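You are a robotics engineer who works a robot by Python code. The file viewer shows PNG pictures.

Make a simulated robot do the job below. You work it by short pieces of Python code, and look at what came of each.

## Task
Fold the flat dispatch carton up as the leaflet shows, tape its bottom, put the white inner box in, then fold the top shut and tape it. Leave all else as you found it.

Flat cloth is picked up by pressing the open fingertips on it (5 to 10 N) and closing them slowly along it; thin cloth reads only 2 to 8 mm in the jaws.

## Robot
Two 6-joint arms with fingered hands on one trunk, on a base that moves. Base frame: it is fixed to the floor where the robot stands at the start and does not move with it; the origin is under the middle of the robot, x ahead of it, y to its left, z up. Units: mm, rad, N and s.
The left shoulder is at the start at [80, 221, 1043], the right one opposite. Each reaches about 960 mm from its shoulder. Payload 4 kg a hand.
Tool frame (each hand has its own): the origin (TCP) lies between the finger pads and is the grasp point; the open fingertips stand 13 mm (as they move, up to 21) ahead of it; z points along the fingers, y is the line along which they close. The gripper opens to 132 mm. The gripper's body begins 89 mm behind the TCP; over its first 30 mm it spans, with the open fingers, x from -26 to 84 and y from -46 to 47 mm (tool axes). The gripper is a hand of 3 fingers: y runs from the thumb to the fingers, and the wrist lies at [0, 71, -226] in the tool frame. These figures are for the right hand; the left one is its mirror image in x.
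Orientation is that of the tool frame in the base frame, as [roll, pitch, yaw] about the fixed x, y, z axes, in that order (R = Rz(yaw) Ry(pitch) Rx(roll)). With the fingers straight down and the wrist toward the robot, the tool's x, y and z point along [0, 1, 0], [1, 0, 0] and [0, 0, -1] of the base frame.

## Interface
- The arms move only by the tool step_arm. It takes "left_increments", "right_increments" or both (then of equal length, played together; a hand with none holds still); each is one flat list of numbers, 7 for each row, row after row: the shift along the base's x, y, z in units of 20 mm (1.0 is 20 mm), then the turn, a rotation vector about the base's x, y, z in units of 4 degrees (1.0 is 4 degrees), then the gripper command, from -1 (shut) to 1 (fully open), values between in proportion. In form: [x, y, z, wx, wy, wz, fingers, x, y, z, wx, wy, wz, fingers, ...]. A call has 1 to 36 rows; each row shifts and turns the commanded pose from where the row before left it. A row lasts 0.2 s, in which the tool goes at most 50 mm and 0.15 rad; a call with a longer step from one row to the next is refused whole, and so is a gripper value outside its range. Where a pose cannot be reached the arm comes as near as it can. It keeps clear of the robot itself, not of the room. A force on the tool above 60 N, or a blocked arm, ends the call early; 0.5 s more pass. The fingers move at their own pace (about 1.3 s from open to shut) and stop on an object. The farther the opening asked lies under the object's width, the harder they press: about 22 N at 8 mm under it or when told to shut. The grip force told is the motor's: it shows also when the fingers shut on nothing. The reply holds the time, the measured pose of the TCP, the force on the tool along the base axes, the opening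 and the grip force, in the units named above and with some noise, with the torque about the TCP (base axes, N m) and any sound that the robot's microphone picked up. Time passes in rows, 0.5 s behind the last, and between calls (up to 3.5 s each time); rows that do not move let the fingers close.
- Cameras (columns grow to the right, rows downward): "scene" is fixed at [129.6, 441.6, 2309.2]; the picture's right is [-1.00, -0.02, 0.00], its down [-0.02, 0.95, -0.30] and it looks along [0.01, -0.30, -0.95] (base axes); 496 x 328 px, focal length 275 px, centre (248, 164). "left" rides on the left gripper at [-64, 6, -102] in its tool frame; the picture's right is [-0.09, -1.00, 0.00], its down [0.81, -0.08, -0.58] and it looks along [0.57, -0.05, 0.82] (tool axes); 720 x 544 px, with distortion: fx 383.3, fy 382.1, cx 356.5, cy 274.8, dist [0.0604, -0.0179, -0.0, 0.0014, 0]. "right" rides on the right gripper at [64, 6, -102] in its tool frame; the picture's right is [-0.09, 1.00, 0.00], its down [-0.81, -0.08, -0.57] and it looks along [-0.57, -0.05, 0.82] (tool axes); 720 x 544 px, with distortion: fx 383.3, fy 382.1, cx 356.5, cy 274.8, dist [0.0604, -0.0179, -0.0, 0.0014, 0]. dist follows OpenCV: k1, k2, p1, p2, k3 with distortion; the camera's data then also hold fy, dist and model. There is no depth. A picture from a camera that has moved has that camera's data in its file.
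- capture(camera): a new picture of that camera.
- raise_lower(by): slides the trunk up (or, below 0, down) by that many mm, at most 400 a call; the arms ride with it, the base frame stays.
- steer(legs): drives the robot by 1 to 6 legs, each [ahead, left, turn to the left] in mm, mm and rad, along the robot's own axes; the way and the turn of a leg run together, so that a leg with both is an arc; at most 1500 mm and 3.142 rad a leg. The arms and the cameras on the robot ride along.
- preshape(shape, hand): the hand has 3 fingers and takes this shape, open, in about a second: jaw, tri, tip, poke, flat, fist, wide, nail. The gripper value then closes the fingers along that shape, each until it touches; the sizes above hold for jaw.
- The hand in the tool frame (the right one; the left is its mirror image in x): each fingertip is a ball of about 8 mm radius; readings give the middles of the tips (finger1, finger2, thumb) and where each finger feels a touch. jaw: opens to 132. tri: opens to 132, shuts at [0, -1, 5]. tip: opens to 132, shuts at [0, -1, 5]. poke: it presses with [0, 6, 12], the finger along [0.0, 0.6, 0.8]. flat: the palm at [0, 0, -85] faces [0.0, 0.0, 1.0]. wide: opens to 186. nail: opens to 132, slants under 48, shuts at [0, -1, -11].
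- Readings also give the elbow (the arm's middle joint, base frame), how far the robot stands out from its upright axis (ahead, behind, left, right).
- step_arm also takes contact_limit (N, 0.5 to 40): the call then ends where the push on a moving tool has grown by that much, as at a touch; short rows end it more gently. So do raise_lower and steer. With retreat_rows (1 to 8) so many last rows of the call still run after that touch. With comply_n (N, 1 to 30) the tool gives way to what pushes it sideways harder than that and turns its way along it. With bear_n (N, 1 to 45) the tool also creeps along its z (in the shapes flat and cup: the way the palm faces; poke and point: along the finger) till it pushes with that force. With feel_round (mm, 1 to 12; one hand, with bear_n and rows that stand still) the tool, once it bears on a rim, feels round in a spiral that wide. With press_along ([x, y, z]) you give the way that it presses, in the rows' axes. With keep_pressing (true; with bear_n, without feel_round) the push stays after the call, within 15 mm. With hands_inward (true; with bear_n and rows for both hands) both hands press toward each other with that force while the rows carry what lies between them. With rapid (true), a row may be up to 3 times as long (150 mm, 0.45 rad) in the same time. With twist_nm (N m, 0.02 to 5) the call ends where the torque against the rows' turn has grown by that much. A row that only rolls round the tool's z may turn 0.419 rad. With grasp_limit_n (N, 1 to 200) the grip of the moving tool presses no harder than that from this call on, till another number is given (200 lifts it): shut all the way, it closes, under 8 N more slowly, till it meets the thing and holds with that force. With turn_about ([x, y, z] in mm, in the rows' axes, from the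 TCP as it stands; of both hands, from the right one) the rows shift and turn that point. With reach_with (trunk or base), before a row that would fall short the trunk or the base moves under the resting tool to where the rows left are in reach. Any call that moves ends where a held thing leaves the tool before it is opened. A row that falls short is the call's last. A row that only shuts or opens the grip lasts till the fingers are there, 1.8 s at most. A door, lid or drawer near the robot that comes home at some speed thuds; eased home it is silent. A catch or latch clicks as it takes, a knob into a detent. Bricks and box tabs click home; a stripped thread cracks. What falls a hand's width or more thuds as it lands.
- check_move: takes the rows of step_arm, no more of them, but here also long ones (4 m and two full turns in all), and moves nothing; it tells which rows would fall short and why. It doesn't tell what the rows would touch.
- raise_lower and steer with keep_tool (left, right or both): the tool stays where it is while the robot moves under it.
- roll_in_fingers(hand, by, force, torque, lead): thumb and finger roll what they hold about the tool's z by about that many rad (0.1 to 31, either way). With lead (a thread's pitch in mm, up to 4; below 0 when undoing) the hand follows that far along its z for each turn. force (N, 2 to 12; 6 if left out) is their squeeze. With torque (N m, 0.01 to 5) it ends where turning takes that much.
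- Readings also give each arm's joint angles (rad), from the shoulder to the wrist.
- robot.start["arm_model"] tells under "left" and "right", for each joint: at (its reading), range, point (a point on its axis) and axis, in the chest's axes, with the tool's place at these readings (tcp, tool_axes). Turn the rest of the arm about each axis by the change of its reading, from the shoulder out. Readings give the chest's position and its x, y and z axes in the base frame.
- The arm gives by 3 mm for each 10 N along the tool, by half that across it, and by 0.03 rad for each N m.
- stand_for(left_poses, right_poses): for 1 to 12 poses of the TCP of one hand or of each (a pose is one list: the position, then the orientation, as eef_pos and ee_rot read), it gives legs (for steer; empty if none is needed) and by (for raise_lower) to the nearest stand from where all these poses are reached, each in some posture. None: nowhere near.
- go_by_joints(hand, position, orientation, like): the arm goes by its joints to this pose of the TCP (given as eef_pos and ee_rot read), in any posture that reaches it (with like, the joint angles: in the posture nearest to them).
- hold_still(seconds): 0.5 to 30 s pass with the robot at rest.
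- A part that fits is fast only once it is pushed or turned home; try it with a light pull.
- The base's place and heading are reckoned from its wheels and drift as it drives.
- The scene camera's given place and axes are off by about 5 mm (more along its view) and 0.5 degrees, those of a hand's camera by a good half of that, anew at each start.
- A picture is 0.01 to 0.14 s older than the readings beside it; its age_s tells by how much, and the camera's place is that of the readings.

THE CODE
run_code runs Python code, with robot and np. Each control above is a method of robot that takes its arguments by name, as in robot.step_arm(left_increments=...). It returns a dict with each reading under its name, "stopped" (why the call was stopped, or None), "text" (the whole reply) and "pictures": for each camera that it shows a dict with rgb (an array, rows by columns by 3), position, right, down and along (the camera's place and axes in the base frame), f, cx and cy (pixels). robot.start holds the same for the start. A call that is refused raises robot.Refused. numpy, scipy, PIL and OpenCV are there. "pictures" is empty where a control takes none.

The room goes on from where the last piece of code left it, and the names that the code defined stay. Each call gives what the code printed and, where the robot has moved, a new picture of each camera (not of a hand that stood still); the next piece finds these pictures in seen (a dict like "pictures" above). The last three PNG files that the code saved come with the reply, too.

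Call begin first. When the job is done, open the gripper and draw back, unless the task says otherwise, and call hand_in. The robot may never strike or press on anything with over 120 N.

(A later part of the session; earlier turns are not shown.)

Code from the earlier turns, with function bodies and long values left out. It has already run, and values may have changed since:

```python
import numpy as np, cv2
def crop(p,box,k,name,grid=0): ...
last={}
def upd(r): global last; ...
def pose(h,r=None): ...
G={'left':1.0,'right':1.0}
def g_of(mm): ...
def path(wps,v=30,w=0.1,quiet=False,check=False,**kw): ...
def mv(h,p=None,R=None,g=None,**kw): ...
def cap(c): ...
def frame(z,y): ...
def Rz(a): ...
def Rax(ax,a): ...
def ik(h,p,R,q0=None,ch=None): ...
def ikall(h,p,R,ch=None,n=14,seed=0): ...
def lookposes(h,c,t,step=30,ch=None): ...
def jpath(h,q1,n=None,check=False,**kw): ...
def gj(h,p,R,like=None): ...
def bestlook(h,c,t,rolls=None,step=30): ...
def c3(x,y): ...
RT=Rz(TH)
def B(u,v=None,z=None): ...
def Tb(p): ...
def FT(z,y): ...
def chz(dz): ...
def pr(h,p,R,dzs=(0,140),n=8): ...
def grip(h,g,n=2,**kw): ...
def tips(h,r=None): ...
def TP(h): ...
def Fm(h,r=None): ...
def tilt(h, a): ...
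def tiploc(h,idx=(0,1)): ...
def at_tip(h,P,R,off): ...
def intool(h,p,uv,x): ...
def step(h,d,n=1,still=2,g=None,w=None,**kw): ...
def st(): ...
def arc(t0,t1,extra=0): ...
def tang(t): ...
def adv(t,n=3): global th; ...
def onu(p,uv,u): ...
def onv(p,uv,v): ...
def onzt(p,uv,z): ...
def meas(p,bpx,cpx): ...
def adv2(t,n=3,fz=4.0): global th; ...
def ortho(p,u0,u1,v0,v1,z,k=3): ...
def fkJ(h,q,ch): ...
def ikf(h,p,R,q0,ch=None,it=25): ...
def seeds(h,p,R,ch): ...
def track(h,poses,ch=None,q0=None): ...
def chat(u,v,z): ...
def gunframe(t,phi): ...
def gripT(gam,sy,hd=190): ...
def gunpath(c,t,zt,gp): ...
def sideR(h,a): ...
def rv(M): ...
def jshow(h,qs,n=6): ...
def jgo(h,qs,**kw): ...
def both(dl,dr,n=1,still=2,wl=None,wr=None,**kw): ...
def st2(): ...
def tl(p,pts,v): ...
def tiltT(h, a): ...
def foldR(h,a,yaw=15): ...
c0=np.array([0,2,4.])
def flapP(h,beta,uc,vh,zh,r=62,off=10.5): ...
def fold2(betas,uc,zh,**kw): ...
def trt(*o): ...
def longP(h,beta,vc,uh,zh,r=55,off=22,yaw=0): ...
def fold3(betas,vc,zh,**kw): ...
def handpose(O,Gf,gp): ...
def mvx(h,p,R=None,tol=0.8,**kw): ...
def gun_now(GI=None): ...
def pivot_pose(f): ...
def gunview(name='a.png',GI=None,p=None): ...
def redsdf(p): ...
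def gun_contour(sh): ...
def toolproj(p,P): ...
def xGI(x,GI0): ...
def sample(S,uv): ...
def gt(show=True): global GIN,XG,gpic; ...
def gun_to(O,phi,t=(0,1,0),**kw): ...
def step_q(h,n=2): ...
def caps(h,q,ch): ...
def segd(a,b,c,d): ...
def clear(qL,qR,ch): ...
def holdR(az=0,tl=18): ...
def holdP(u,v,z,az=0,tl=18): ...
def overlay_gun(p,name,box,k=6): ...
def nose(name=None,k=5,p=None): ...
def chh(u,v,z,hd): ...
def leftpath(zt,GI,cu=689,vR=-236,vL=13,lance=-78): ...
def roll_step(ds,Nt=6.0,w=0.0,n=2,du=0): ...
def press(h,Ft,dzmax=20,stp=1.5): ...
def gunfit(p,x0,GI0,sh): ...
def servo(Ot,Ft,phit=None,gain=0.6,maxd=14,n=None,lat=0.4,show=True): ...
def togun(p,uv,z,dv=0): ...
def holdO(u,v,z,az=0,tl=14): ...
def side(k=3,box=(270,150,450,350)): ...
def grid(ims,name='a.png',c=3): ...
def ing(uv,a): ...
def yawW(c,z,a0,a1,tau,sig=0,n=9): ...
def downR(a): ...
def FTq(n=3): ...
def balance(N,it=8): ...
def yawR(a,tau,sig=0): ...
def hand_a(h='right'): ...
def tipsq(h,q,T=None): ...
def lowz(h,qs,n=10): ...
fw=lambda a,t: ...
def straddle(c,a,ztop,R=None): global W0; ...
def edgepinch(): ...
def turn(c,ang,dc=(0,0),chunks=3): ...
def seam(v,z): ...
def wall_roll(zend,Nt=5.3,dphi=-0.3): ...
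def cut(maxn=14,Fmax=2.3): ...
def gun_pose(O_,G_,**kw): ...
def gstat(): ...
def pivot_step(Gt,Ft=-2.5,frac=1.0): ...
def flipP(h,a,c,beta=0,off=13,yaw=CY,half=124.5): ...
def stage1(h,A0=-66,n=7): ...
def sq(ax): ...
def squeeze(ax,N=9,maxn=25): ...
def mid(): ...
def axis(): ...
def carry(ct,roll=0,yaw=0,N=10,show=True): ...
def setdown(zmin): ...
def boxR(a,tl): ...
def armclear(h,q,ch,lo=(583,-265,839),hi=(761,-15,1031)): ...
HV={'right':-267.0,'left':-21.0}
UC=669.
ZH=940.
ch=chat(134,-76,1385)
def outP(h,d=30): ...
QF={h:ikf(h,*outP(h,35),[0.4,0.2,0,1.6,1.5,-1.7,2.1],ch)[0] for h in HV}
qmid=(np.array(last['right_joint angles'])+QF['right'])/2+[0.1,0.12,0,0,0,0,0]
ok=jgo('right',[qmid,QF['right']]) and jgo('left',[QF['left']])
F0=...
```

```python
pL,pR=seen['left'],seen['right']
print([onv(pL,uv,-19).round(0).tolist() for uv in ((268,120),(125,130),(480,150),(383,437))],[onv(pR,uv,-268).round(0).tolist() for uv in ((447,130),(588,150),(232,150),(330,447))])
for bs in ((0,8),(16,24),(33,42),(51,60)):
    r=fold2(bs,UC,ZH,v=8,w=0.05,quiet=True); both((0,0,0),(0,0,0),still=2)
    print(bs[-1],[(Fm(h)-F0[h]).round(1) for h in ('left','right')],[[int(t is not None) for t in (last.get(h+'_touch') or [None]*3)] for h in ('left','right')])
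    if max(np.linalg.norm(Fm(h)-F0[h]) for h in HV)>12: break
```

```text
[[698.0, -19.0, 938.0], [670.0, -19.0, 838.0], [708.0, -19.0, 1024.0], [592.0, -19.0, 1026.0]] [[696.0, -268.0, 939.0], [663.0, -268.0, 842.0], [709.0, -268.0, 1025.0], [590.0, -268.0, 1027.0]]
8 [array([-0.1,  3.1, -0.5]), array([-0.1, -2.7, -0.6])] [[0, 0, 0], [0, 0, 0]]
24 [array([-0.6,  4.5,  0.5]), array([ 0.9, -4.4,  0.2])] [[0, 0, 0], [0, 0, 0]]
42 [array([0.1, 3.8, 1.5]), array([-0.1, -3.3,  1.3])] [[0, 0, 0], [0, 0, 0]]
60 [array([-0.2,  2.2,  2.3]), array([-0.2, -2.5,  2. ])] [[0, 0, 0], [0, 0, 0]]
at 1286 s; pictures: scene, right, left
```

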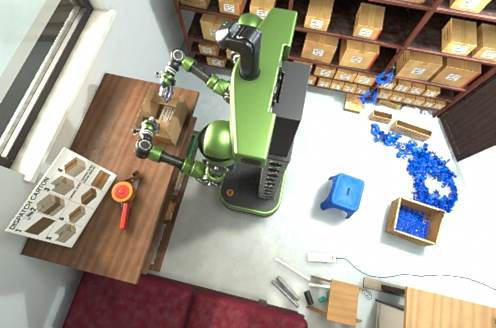

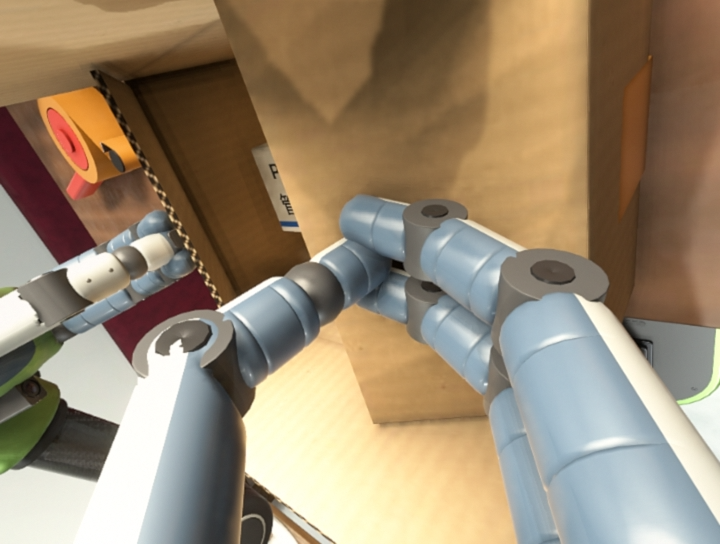

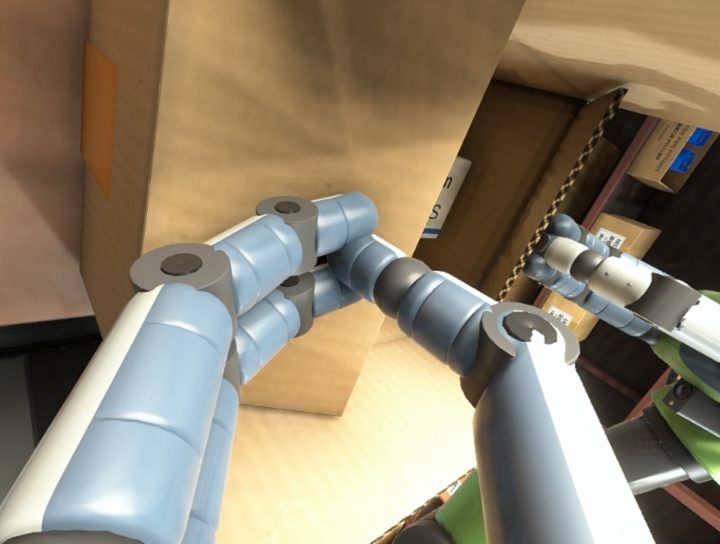

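```python
ZH=939.
for bs in ((70,80),(88,95),(101,105),(109,)):
    r=fold2(bs,UC,ZH,v=8,w=0.05,quiet=True); both((0,0,0),(0,0,0),still=2)
    print(bs[-1],[(Fm(h)-F0[h]).round(1) for h in ('left','right')],TP('left').round(0),TP('right').round(0))
    if max(np.linalg.norm(Fm(h)-F0[h]) for h in HV)>8: break
both((0,0,0),(0,0,0),still=8)
```

```text
80 [array([-0.2,  1.4,  1.9]), array([ 0.9, -1.6,  2.7])] [670. -80. 965.] [ 669. -209.  963.]
95 [array([-0.4,  0.3,  3.2]), array([ 0.9, -0.3,  3.3])] [667. -84. 949.] [ 668. -203.  947.]
105 [array([0.3, 0.9, 5.3]), array([ 0.4, -0.2,  4.7])] [669. -83. 939.] [ 670. -202.  939.]
109 [array([-0.6,  0.2,  7.8]), array([1.3, 2.5, 4.3])] [669. -85. 935.] [ 669. -205.  933.]
at 1295 s; pictures: scene, right, left
```

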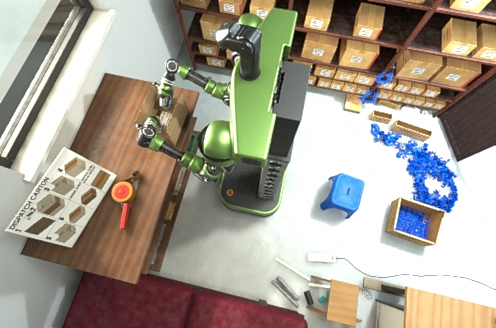

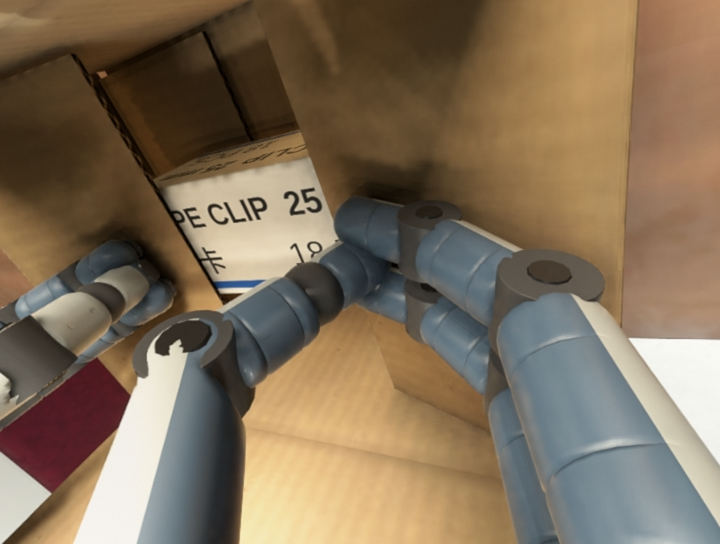

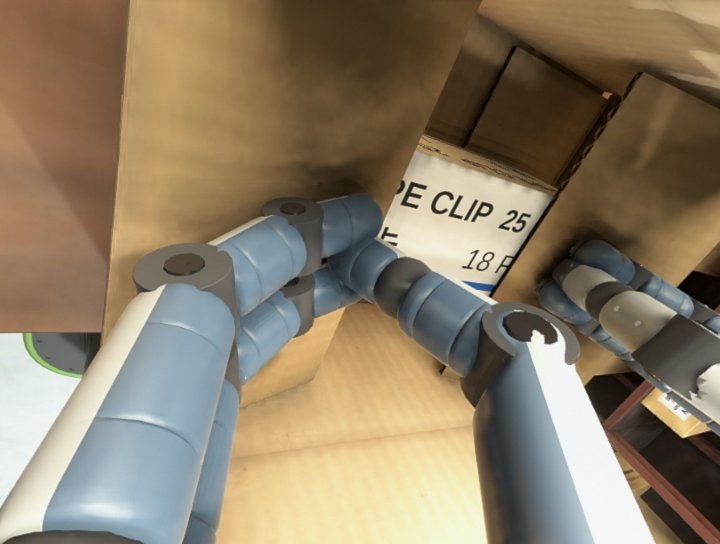

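```python
fold2((95,80),UC,ZH,v=8,w=0.05,quiet=True)
UH={'right':583.,'left':757.}; VC=-144.; ZL=943.
def upP(h,u,v,z): R=foldR(h,55,0); return (B(u,v,z)-R@c0,R)
path({'left':[(pose('left')[0]+[0,0,90],None),upP('left',669,-80,1075)],'right':[(pose('right')[0]+[0,0,90],None),upP('right',669,-208,1075)]},v=15,quiet=True); st2()
a_=cap('right'); b_=cap('left'); grid([a_['rgb'],b_['rgb']],c=2)
WL={'left':[upP('left',800,-130,1075),upP('left',797,VC,998)],'right':[upP('right',545,-160,1075),upP('right',546,VC,998)]}
path(WL,v=20,check=True)
```

```text
R [ 670.272 -208.816 1079.4  ] [-0.915 -1.006 -0.2  ] | L [ 669.812  -80.85  1078.8  ] [ 0.162 -0.783  0.5  ]
every row is in reach
left fingertips at the last pose, as now bent (base frame): [[762.0, -305.0, 1000.0], [739.0, -299.0, 1000.0], [751.0, -302.0, 1003.0]]
right fingertips at the last pose, as now bent (base frame): [[518.0, -252.0, 1000.0], [494.0, -248.0, 1000.0], [506.0, -250.0, 1003.0]]
at 1300 s; pictures: scene, right, left, a.png
```

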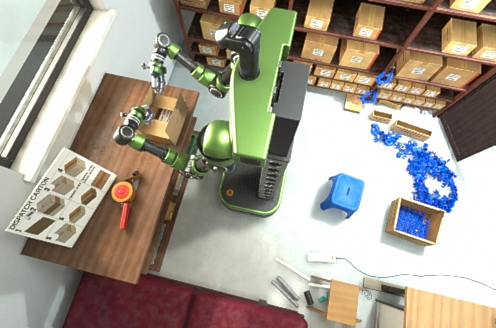

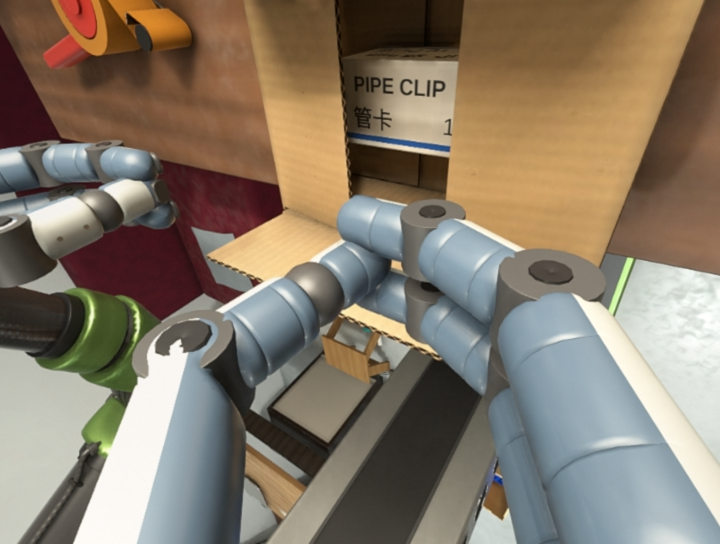

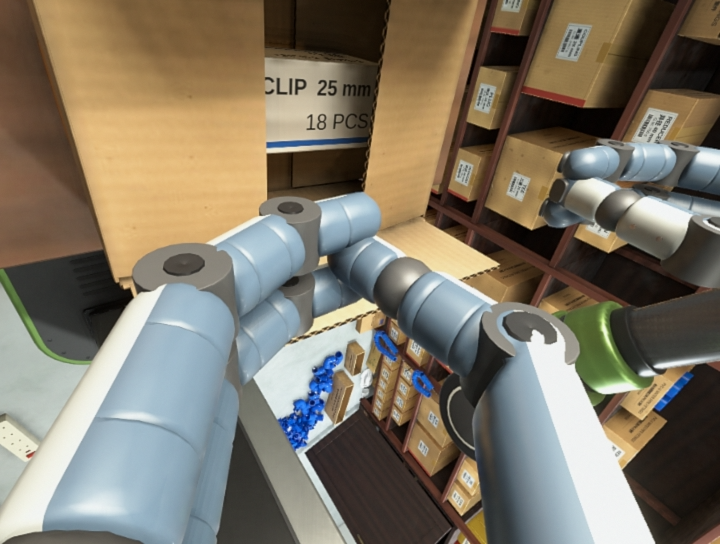

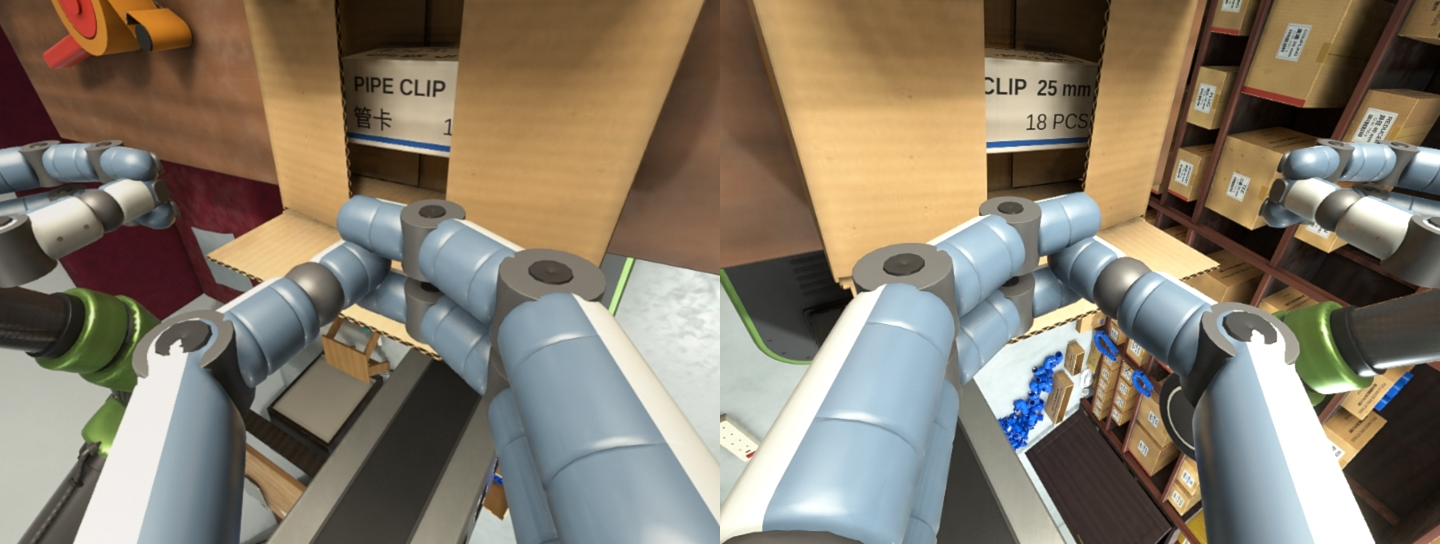

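```python
r=path(WL,v=15,quiet=True,contact_limit=4); both((0,0,0),(0,0,0),still=3); F0={h:Fm(h).copy() for h in HV}; st2()
if not r['stopped']:
  for bs in ((0,6),(14,22),(31,40),(50,60)):
    r=fold3(bs,VC,ZL,v=6,w=0.05,quiet=True); both((0,0,0),(0,0,0),still=2)
    print(bs[-1],[(Fm(h)-F0[h]).round(1) for h in ('left','right')],TP('left').round(0),TP('right').round(0))
    if max(np.linalg.norm(Fm(h)-F0[h]) for h in HV)>12: break
```

```text
R [ 545.374 -144.201 1000.2  ] [ 0.275 -0.341 -0.2  ] | L [ 795.351 -141.656 1002.9  ] [0.228 0.18  0.03 ]
6 [array([ 2.2,  0.5, -0.4]), array([-2.3, -0.3, -0.5])] [ 773. -144. 1006.] [ 568. -145. 1006.]
22 [array([10.7,  1.5, -1.4]), array([-11.3,  -1.6,  -1. ])] [ 758. -142. 1006.] [ 582. -144. 1006.]
STOPPED: stopped in row 5 (right hand): the force on the tool passed its limit at 62 N (the readings are from after the stop); the commanded pose is now the measured one
right pos [ 540.6 -259.9 1003.5] rot [-2.533  0.031 -0.193] F [-5.5, 1.5, 3.3] open 0.0 gf 0.0
left pos [ 714.6 -292.  1009.8] rot [-2.533  0.046  2.949] F [4.4, -0.2, -0.4] open 0.1 gf 22.8
  > left joints allow a turn about the tool's z of: [0.873, -0.873]
  > right joints allow a turn about the tool's z of: [1.047, -0.349]
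  > stops so far: 2, the hardest at 62 N
  > stopped in row 5 (right hand): the force on the tool passed its limit at 62 N (the readings are from after the stop); the commanded pose is now the measured one
40 [array([ 5.2, -0.2, -1.2]), array([-6.4,  2.2,  5.3])] [ 759. -141. 1010.] [ 582. -143. 1005.]
STOPPED: stopped in row 5 (right hand): the force on the tool passed its limit at 62 N (the readings are from after the stop); the commanded pose is now the measured one
right pos [ 543.8 -261.4 1002.3] rot [-2.532  0.046 -0.187] F [-7.3, 4.2, 7.4] open 0.0 gf 0.2
left pos [ 714.8 -289.5 1009.1] rot [-2.529  0.068  2.966] F [5.2, 0.8, 0.9] open 0.1 gf 21.9
  > left joints allow a turn about the tool's z of: [0.873, -0.873]
  > right joints allow a turn about the tool's z of: [1.047, -0.349]
  > stops so far: 3, the hardest at 62 N
  > stopped in row 5 (right hand): the force on the tool passed its limit at 62 N (the readings are from after the stop); the commanded pose is now the measured one
60 [array([6.1, 0.8, 0.1]), array([-8.1,  2.3,  6.8])] [ 758. -139. 1009.] [ 585. -146. 1002.]
at 1320 s; hardest force stop 62 N; pictures: scene, right, left
```

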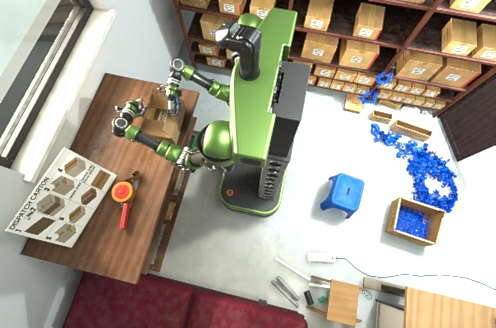

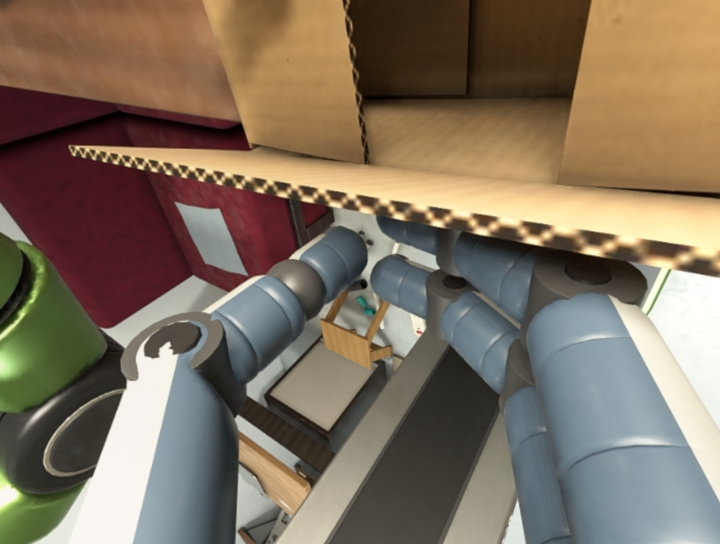

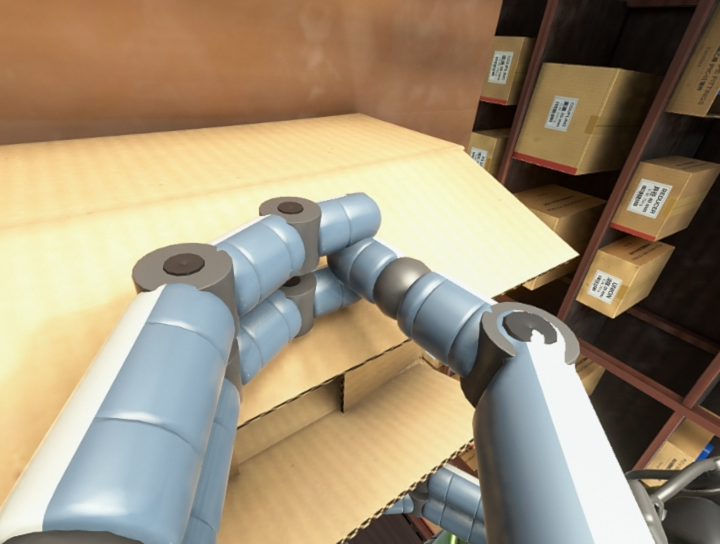

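```python
a0_=seen['right']; b0_=seen['left']
both((22,0,0),(-24,0,0),n=4,still=4); st2(); print(last['right_fingertips'],last['right_opening'],last['right_finger_force'],G)
a_=cap('right'); b_=cap('left')
print('short tips',[onu(a0_,uv,588).round(0).tolist() for uv in ((368,163),(250,146),(560,183))])
```

```text
R [ 562.757 -145.299  998.8  ] [-0.06  -0.104 -0.11 ] | L [ 777.599 -138.286 1010.3  ] [-0.064  0.109  0.08 ]
[[11.8, 10.2, 5.8], [-11.6, 7.5, 5.8], [0.3, -9.4, 3.6]] 0.0 0.0 {'left': -1.0, 'right': -1.0}
short tips [[588.0, -112.0, 944.0], [588.0, -39.0, 948.0], [588.0, -188.0, 936.0]]
at 1322 s; pictures: scene, right, left
```

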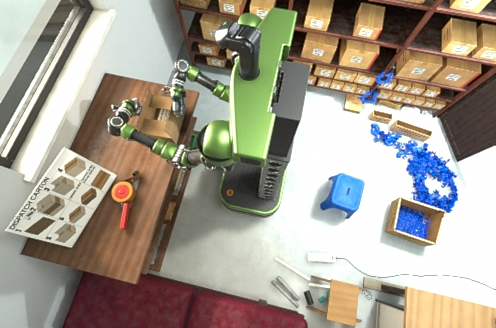

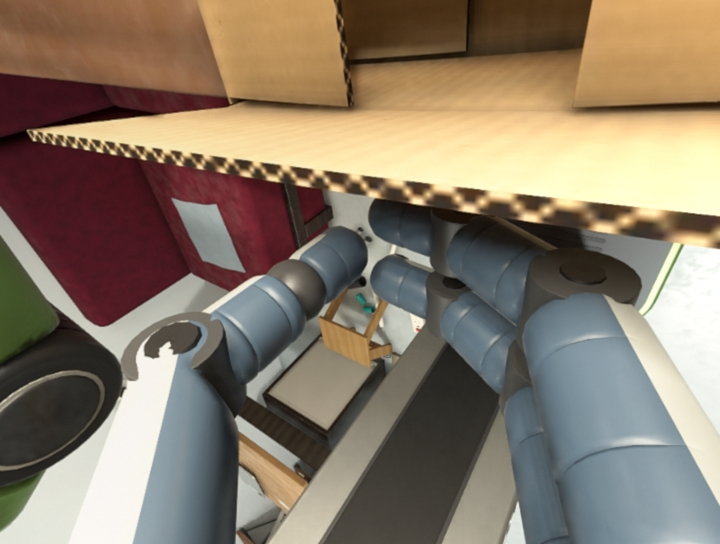

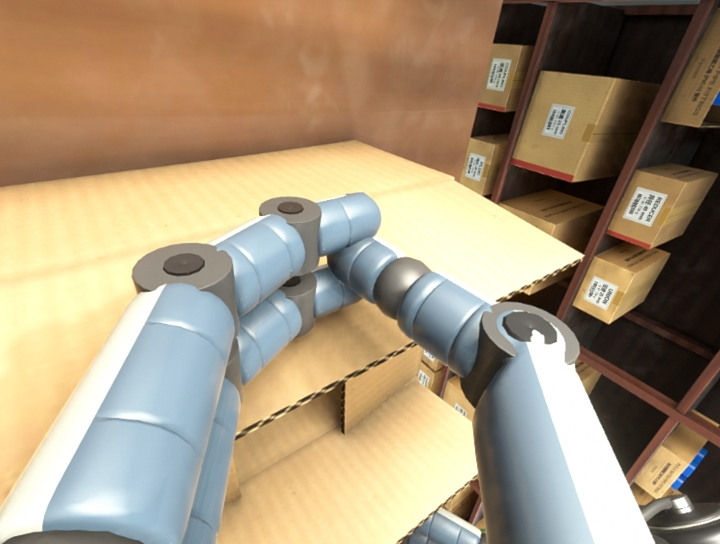

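```python
print('R flap near tip',trt((a_,(576,107)),(b_,(345,432))))
print('L flap near tip',trt((a_,(351,106)),(b_,(238,500))))
print('L flap near tip 2',trt((a_,(351,106)),(a0_,(368,163))))
print('near flap L top corner',trt((a_,(28,132)),(a0_,(70,149))))
crop(a_,(180,0,700,220),3,'a.png'); crop(b_,(200,330,520,544),3,'b.png')
```

```text
R flap near tip (array([ 595.585, -186.87 ,  951.964]), [1.3, 1.3])
L flap near tip (array([ 590.724, -108.893,  951.34 ]), [3.0, 3.0])
L flap near tip 2 (array([ 597.664, -124.961,  965.609]), [1.6, 1.6])
near flap L top corner (array([ 587.568,   49.7  , 1002.12 ]), [6.5, 6.5])
at 1322 s; pictures: a.png, b.png
```

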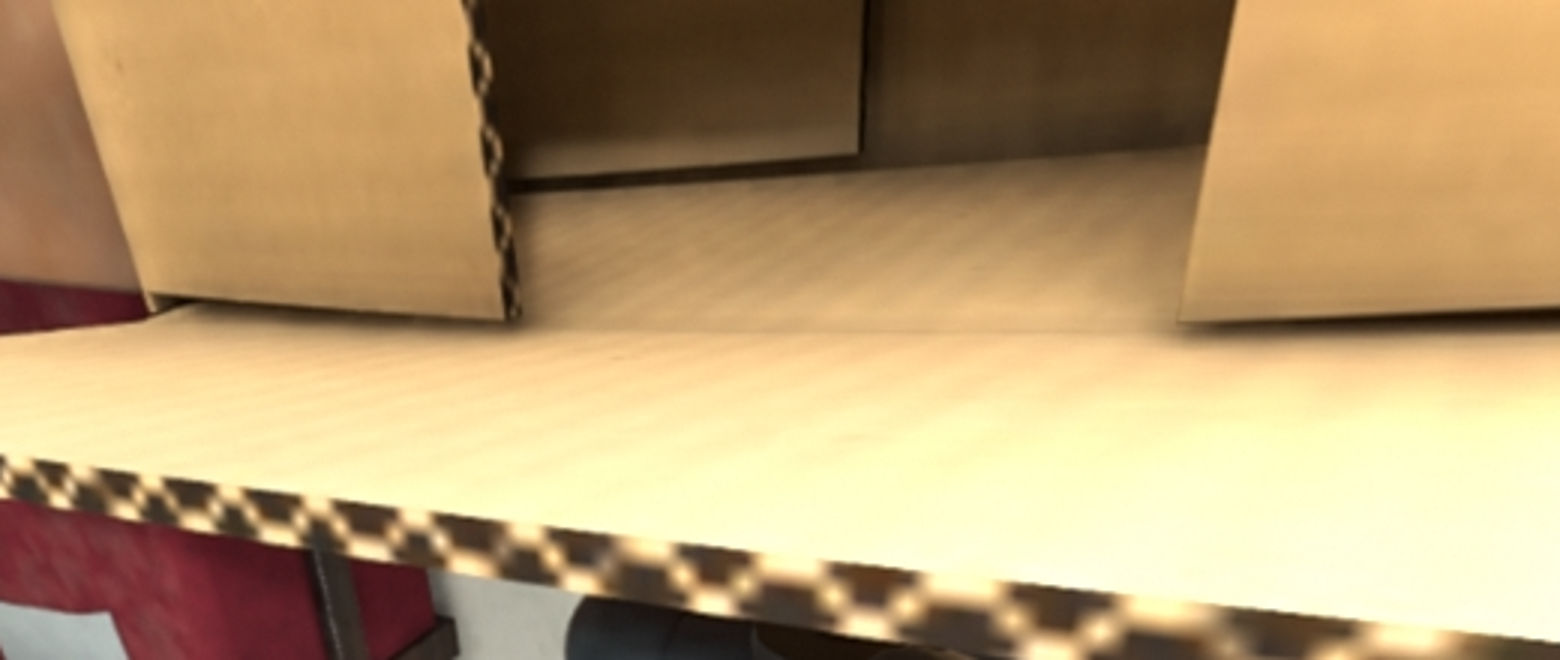

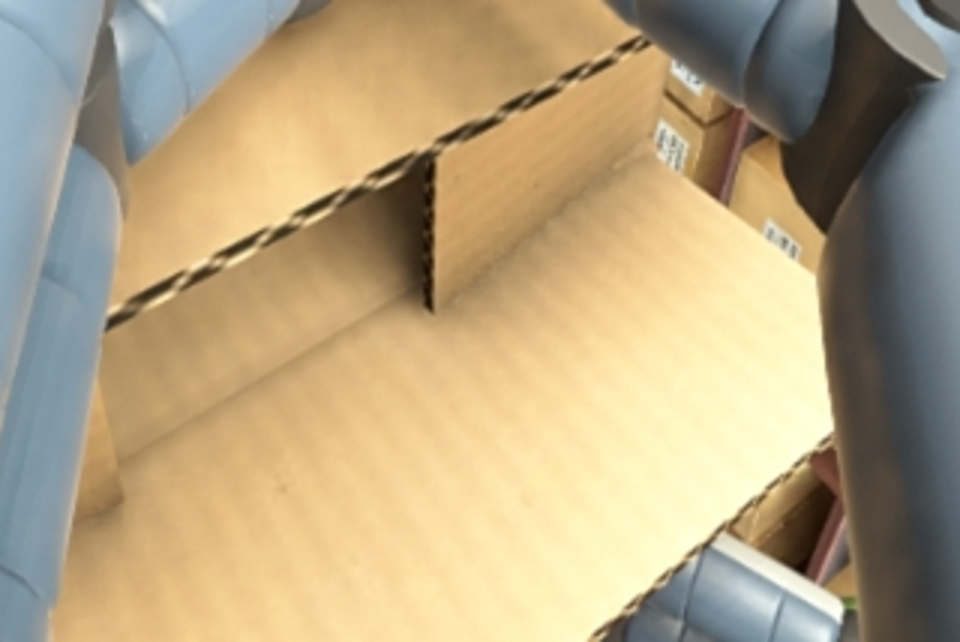

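```python
r=path({'left':[upP('left',790,-135,1075),upP('left',669,-80,1075)],'right':[upP('right',555,-150,1075),upP('right',669,-208,1075)]},v=15,quiet=True)
step('right',(0,0,0),still=2,g=-0.8); step('right',(0,0,0),still=6,g=-1.0); print(last['right_fingertips'],last['right_finger_force'])
path({h:[(flapP(h,80,UC,HV[h],ZH)[0]+[0,0,40],flapP(h,80,UC,HV[h],ZH)[1])] for h in HV},v=15,quiet=True)
both((0,0,0),(0,0,0),still=3); F0={h:Fm(h).copy() for h in HV}
r=fold2((75,),UC,ZH,v=10,quiet=True,contact_limit=5)
def report(b): print(b,[(Fm(h)-F0[h]).round(1) for h in ('left','right')],tips('left')[:,2].round(0),tips('right')[:,2].round(0),TP('left').round(0),TP('right').round(0))
for bs in ((82,),(88,),(95,),(101,),(105,),(108,),(110,),(112,),(114,),(116,)):
    if r['stopped']: break
    r=fold2(bs,UC,ZH,v=6,w=0.05,quiet=True); both((0,0,0),(0,0,0),still=2); report(bs[-1])
    if max(np.linalg.norm(Fm(h)-F0[h]) for h in HV)>10: break
```

```text
[[11.5, 1.9, 4.2], [-12.4, 2.0, 4.3], [0.4, -2.0, 1.2]] 21.8
82 [array([ 0.3,  0.2, -0.1]), array([-0.4, -0.1,  0.5])] [959. 960. 963.] [958. 958. 963.] [670. -81. 964.] [ 669. -207.  963.]
88 [array([-0.3,  0.1,  1.2]), array([-0.1, -0.3,  0.9])] [951. 952. 954.] [952. 953. 955.] [668. -82. 955.] [ 668. -206.  956.]
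95 [array([0. , 0.5, 1.1]), array([ 0. , -0.3,  1.7])] [943. 945. 947.] [946. 945. 949.] [670. -84. 948.] [ 669. -204.  949.]
101 [array([0.2, 0.2, 2. ]), array([-0.5, -0.1,  2.8])] [938. 939. 941.] [938. 938. 941.] [670. -84. 942.] [ 668. -205.  942.]
105 [array([0.5, 0.3, 3. ]), array([-0.8, -0.3,  3.7])] [933. 934. 937.] [937. 936. 940.] [668. -85. 938.] [ 669. -205.  940.]
108 [array([-1.1, -2. ,  3.4]), array([-1.5, -0. ,  9.5])] [930. 932. 934.] [932. 931. 934.] [669. -84. 935.] [ 668. -204.  935.]
110 [array([-3.1, -2.2,  7.7]), array([-2.3, -0.2, 13. ])] [929. 929. 932.] [931. 930. 934.] [669. -83. 933.] [ 671. -204.  934.]
at 1345 s; pictures: scene, right, left
```

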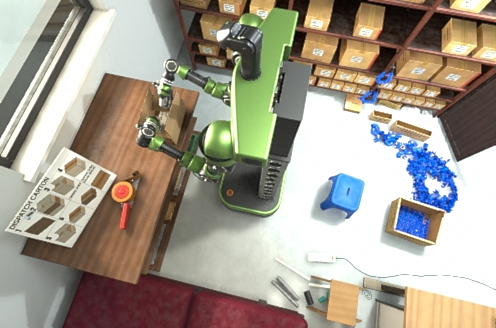

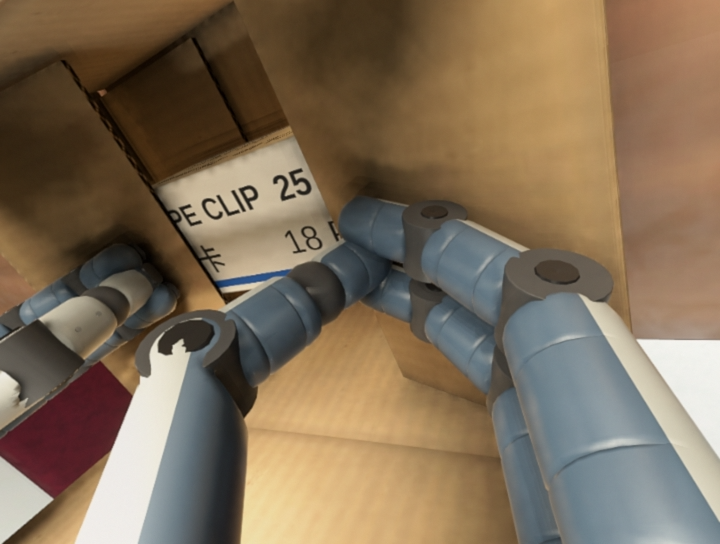

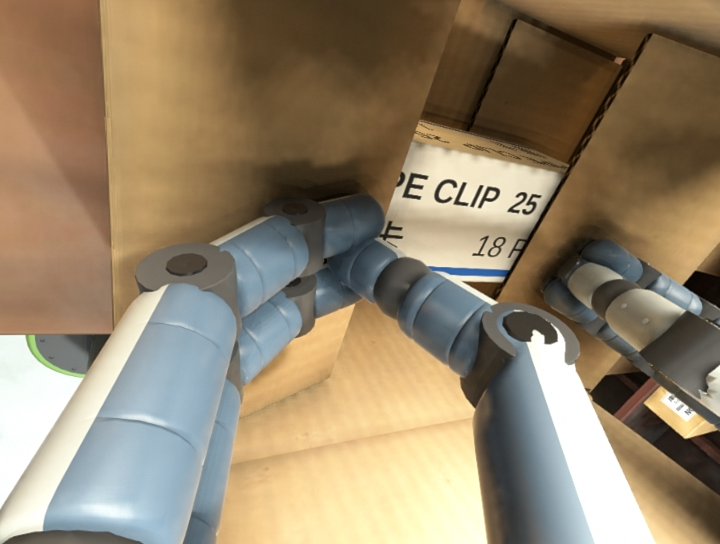

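```python
a_,b_=seen['right'],seen['left']
fold2((103,),UC,ZH,v=6,w=0.05,quiet=True)
print('box top 25',trt((a_,(294,184)),(b_,(524,204))),'18',trt((a_,(303,240)),(b_,(490,247))))
for uu in (745,750): print('tips far corner',onu(a_,(63,62),uu).round(1),onu(b_,(650,35),uu).round(1))
print('near tip R',trt((a_,(403,376)),(b_,(495,296))) , onu(a_,(403,376),590).round(1),onu(b_,(330,376),590).round(1))
crop(a_,(40,30,360,330),3,'a.png'); crop(b_,(380,10,700,320),3,'b.png')
```

```text
box top 25 (array([ 690.623, -172.566,  905.934]), [0.2, 0.2]) 18 (array([ 667.831, -166.077,  906.991]), [0.1, 0.1])
tips far corner [ 745.  -148.9  944.6] [ 745.  -121.8  952.8]
tips far corner [ 750.  -125.   927.5] [ 750.  -141.9  937.8]
near tip R (array([ 624.958, -197.189,  915.179]), [17.6, 17.6]) [ 590.  -187.3  907.2] [ 590.  -107.   910.9]
at 1348 s; pictures: scene, left, a.png, b.png
```

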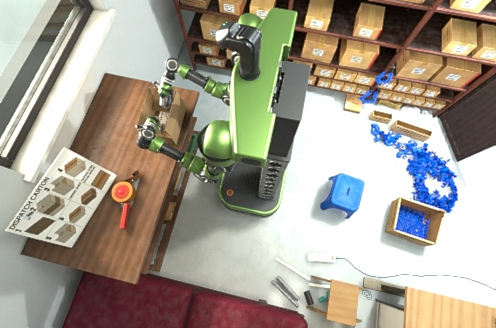

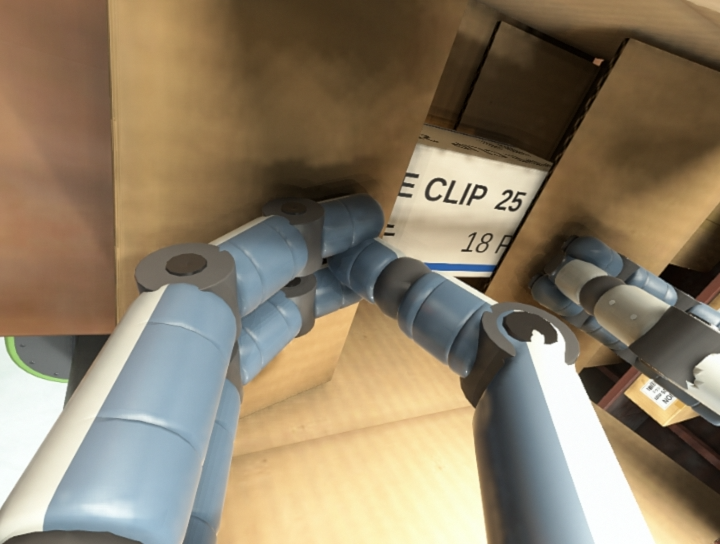

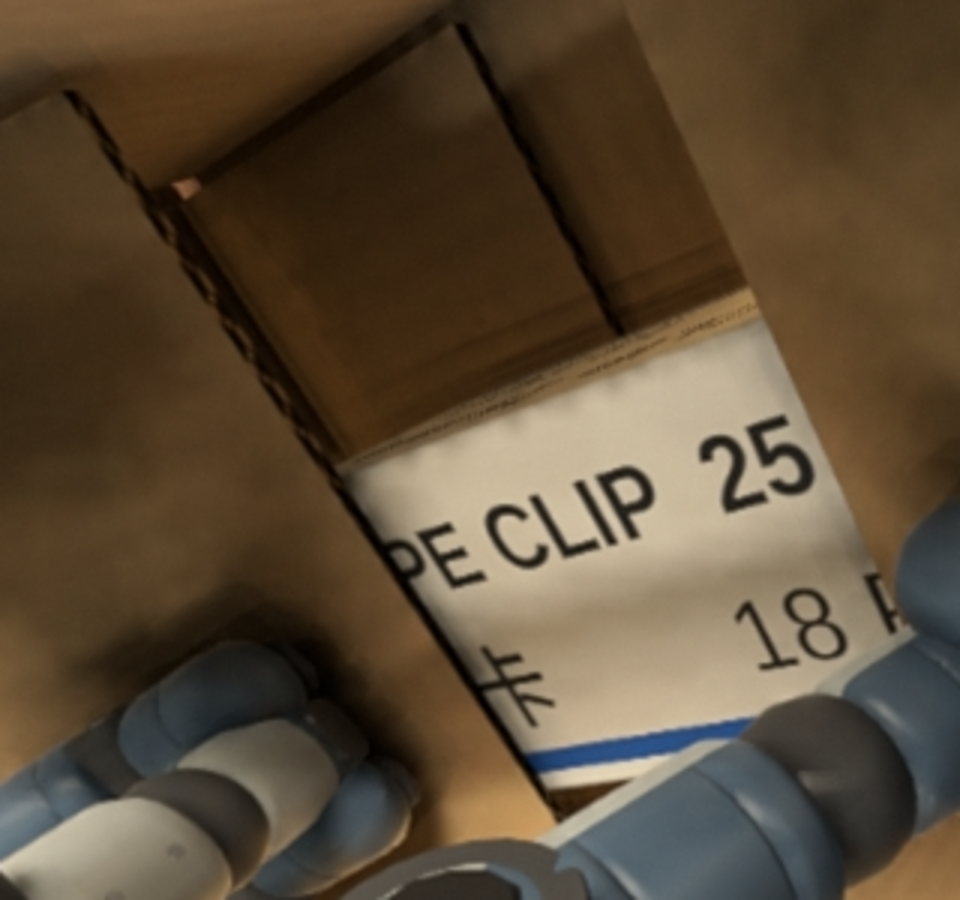

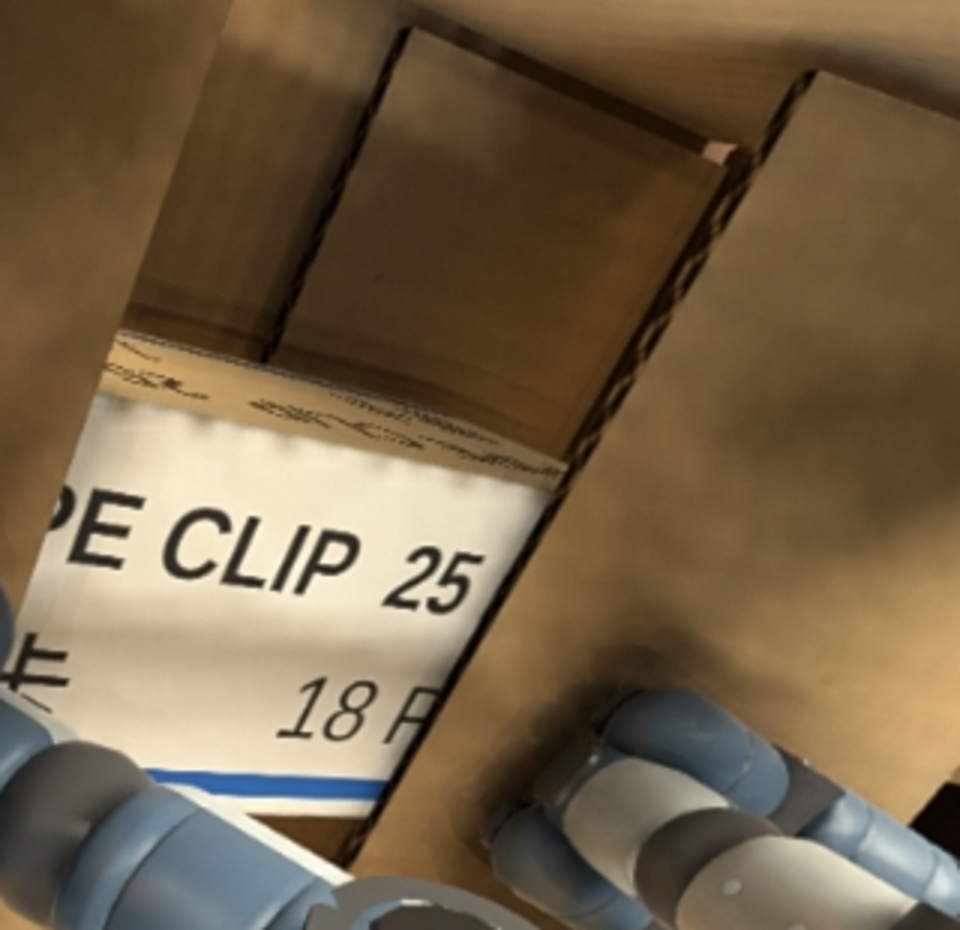

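```python
fold2((92,80),UC,ZH,v=8,w=0.05,quiet=True)
def hold2P(u,v,z,tl=10,yaw=0):
    R=RT@Rz(yaw)@Rax((0,1,0),-tl)@frame((0,0,-1),(0,-1,0)); return (B(u,v,z)-R@[0,0,5],R)
print((RT.T@hold2P(0,0,0)[1]).round(2))
path({'left':[(pose('left')[0]+[0,0,100],None),upP('left',720,-10,1090)],'right':[(pose('right')[0]+[0,0,100],None),hold2P(640,-150,1085)]},v=15,quiet=True)
step('right',(0,0,0),still=8,g=g_of(107)); st2(); print(last['right_joint angles'])
p=cap('right'); ortho(p,560,800,-290,0,945,3).save('a.png')
```

```text
[[ 0.98 -0.    0.17]
 [-0.   -1.    0.  ]
 [ 0.17  0.   -0.98]]
R [ 644.491 -158.294 1085.2  ] [ 0.048 -0.184  0.06 ] | L [ 722.27    -8.203 1096.4  ] [ 0.147  0.081 -0.08 ]
[-0.12, 0.342, 0.0, 2.176, 0.843, -2.016, 2.258]
at 1358 s; pictures: scene, right, left, a.png
```

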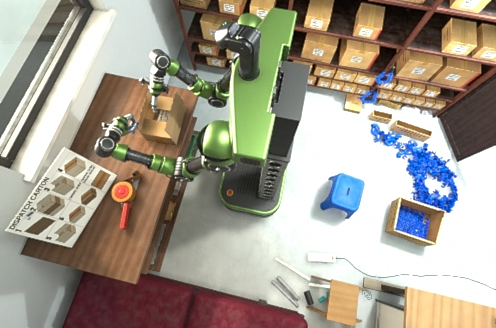

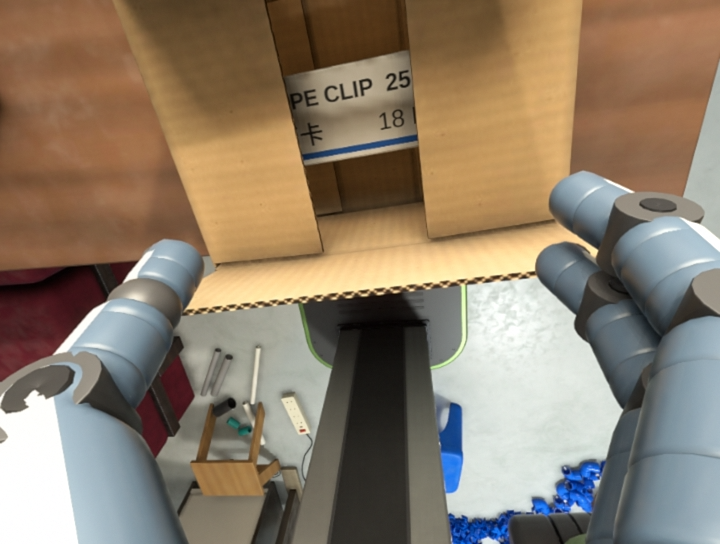

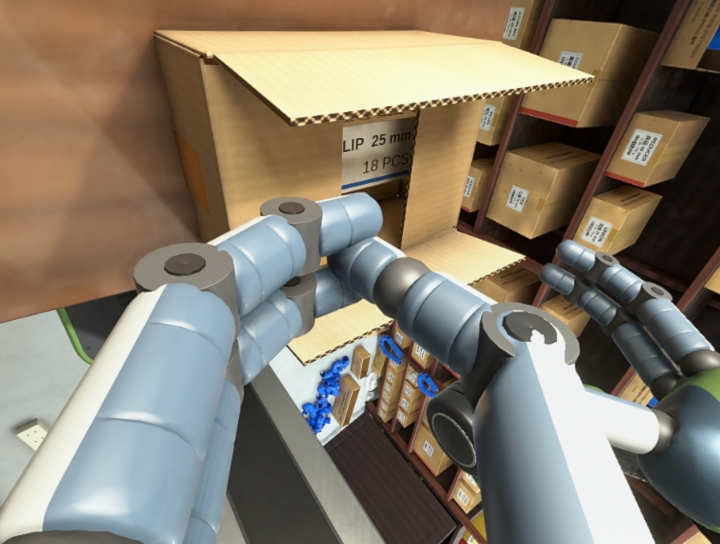

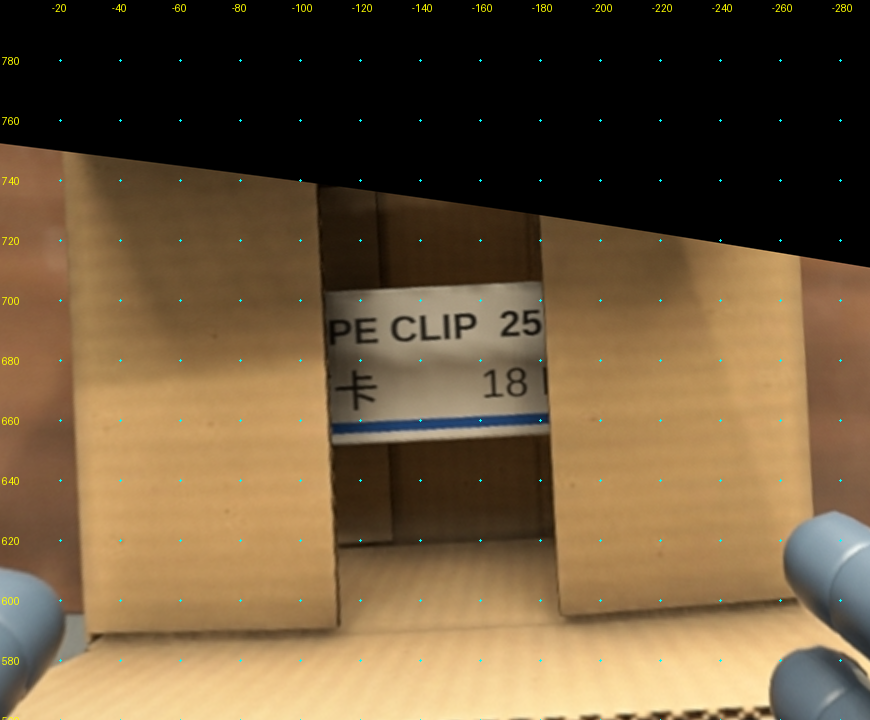

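```python
pL=seen['left']
print('near top',onzt(p,(360,293),1029).round(1),onzt(p,(190,312),1029).round(1),onzt(p,(530,274),1029).round(1))
print('far top',onzt(pL,(293,121),1029).round(1),onzt(pL,(592,77),1029).round(1), 'near (left cam)',onzt(pL,(303,363),1029).round(1),onzt(pL,(550,262),1029).round(1))
for z in (1040,990,930):
    q,e,m=ikf('right',*hold2P(647,-148,z,8,2.4),last['right_joint angles']); print(z,q.round(2),m)
```

```text
near top [ 601.6 -148.4 1029. ] [ 596.8  -56.8 1029. ] [ 606. -227. 1029.]
far top [ 745.8  -21.8 1029. ] [ 759.4 -247.  1029. ] near (left cam) [ 598.9  -28.9 1029. ] [ 589.9 -315.4 1029. ]
1040 [-0.18  0.32  0.    2.08  0.76 -2.01  2.14] -0.003185505246562137
990 [-0.18  0.23  0.    2.03  0.72 -1.91  2.03] 0.10051799922532734
930 [-0.18  0.16  0.    1.93  0.69 -1.78  1.92] 0.23129514048712085
at 1358 s; pictures: none, as the robot has not moved
```

```python
r=mv('right',*hold2P(651,-148,1020,9,2.4),v=12,quiet=True); step_q('right',3); F0['right']=Fm('right').copy(); print(tips('right').round(0))
r=mv('right',*hold2P(651,-148,965,9,2.4),v=10,quiet=True,contact_limit=3)
if not r['stopped']:
    for k in range(30):
        F=Fm('right')-F0['right']
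        if F[2]>11 or tips('right')[:,2].min()<920: break
        step('right',(0,0,-3 if F[2]<5 else -1.0),still=2)
    print(F.round(1),tips('right').round(0).tolist(),last.get('right_touch'),Tb(last['right_ft_torque']).round(2))
    VL=-75.; UH['left']=759.5
    r=path({'left':[upP('left',800,VL+10,1085),upP('left',795,VL,1000)]},v=12,quiet=True,contact_limit=3); step_q('left',3); F0['left']=Fm('left').copy(); st2()
```

```text
[[ 664. -209. 1021.]
 [ 641. -210. 1018.]
 [ 647.  -87. 1022.]]
[-1.   0.4 11.1] [[666.0, -208.0, 934.0], [643.0, -210.0, 931.0], [648.0, -84.0, 932.0]] [None, [-16.7, 66.4, 13.2], [-5.2, -70.5, 11.8]] [-0.51  0.14 -0.01]
R [ 650.594 -147.329  936.4  ] [-0.382  0.462 10.   ] | L [ 794.228  -74.59  1002.7  ] [ 0.019  0.106 -0.01 ]
at 1384 s; pictures: scene, right, left
```

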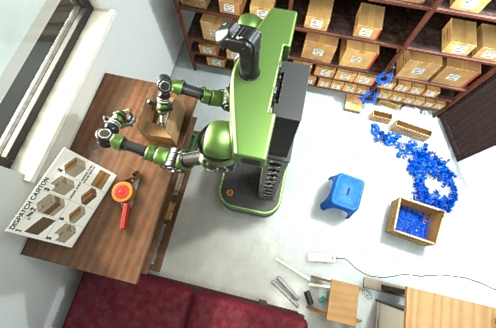

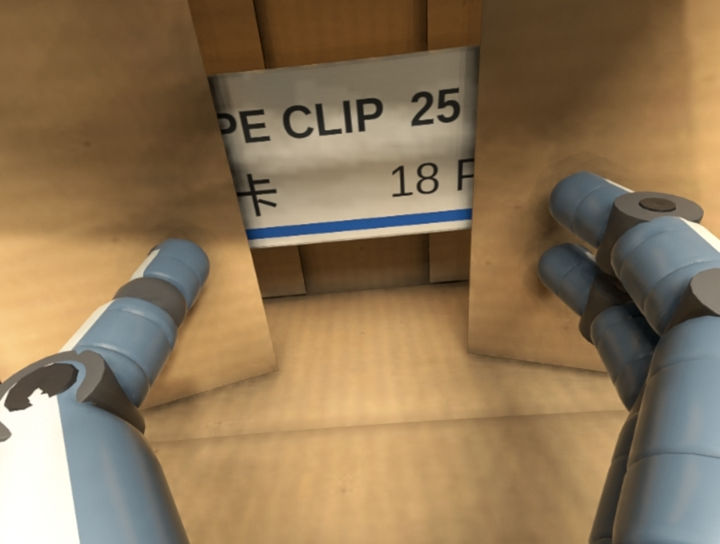

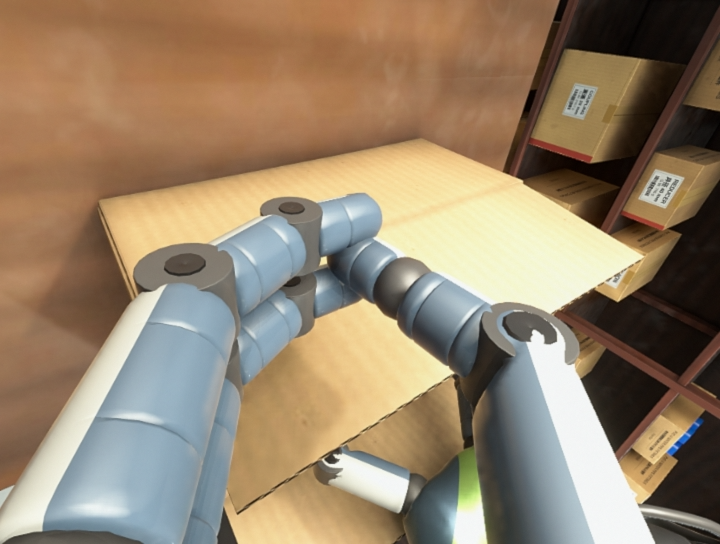

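```python
for k in range(6):
    T=Tb(last['right_ft_torque'])[0]
    if T>-0.15: break
    step('right',(0,0,-0.4),w=(-0.6,0,0),still=2)
print((Fm('right')-F0['right']).round(1),Tb(last['right_ft_torque']).round(2),tips('right').round(0).tolist())
def foldL(h,bs,v,r_=62,lim=11):
    for b in bs:
        r=mv(h,*longP(h,b,v,UH[h],ZL,r=r_),v=5,w=0.05,quiet=True,contact_limit=7); both((0,0,0),(0,0,0),still=2)
        print(b,[(Fm(x)-F0[x]).round(1) for x in ('left','right')],TP(h).round(0))
        if r['stopped'] or np.linalg.norm(Fm(h)-F0[h])>lim: return False
    return True
foldL('left',(0,7,13,19,25,31,38,45),VL)
```

```text
[-1.  -1.5 10.8] [0.19 0.1  0.02] [[666.0, -207.0, 934.0], [642.0, -208.0, 931.0], [649.0, -86.0, 929.0]]
0 [array([0. , 0.3, 0. ]), array([-1.1, -1.4, 11.1])] [ 782.  -76. 1011.]
7 [array([0.2, 0. , 0.3]), array([-1.1, -1.3, 10.7])] [ 773.  -75. 1012.]
13 [array([ 1.7, -0.4,  0.6]), array([-1.3, -1.5, 10.8])] [ 767.  -73. 1011.]
19 [array([ 3.4, -0.1, -1. ]), array([-1.8, -1.6, 11. ])] [ 760.  -74. 1013.]
25 [array([ 4.8, -0.8,  0.3]), array([-1.7, -0.9, 11.2])] [ 752.  -74. 1014.]
31 [array([5.8, 0.5, 0.2]), array([-2.8, -1.6, 11.5])] [ 746.  -75. 1011.]
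38 [array([6. , 1.2, 1.2]), array([-2.9, -1.9, 11.2])] [ 737.  -75. 1009.]
45 [array([ 5.9, -0.7,  2. ]), array([-3. , -0.9, 11.1])] [ 728.  -74. 1004.]
at 1398 s; pictures: scene, left
```

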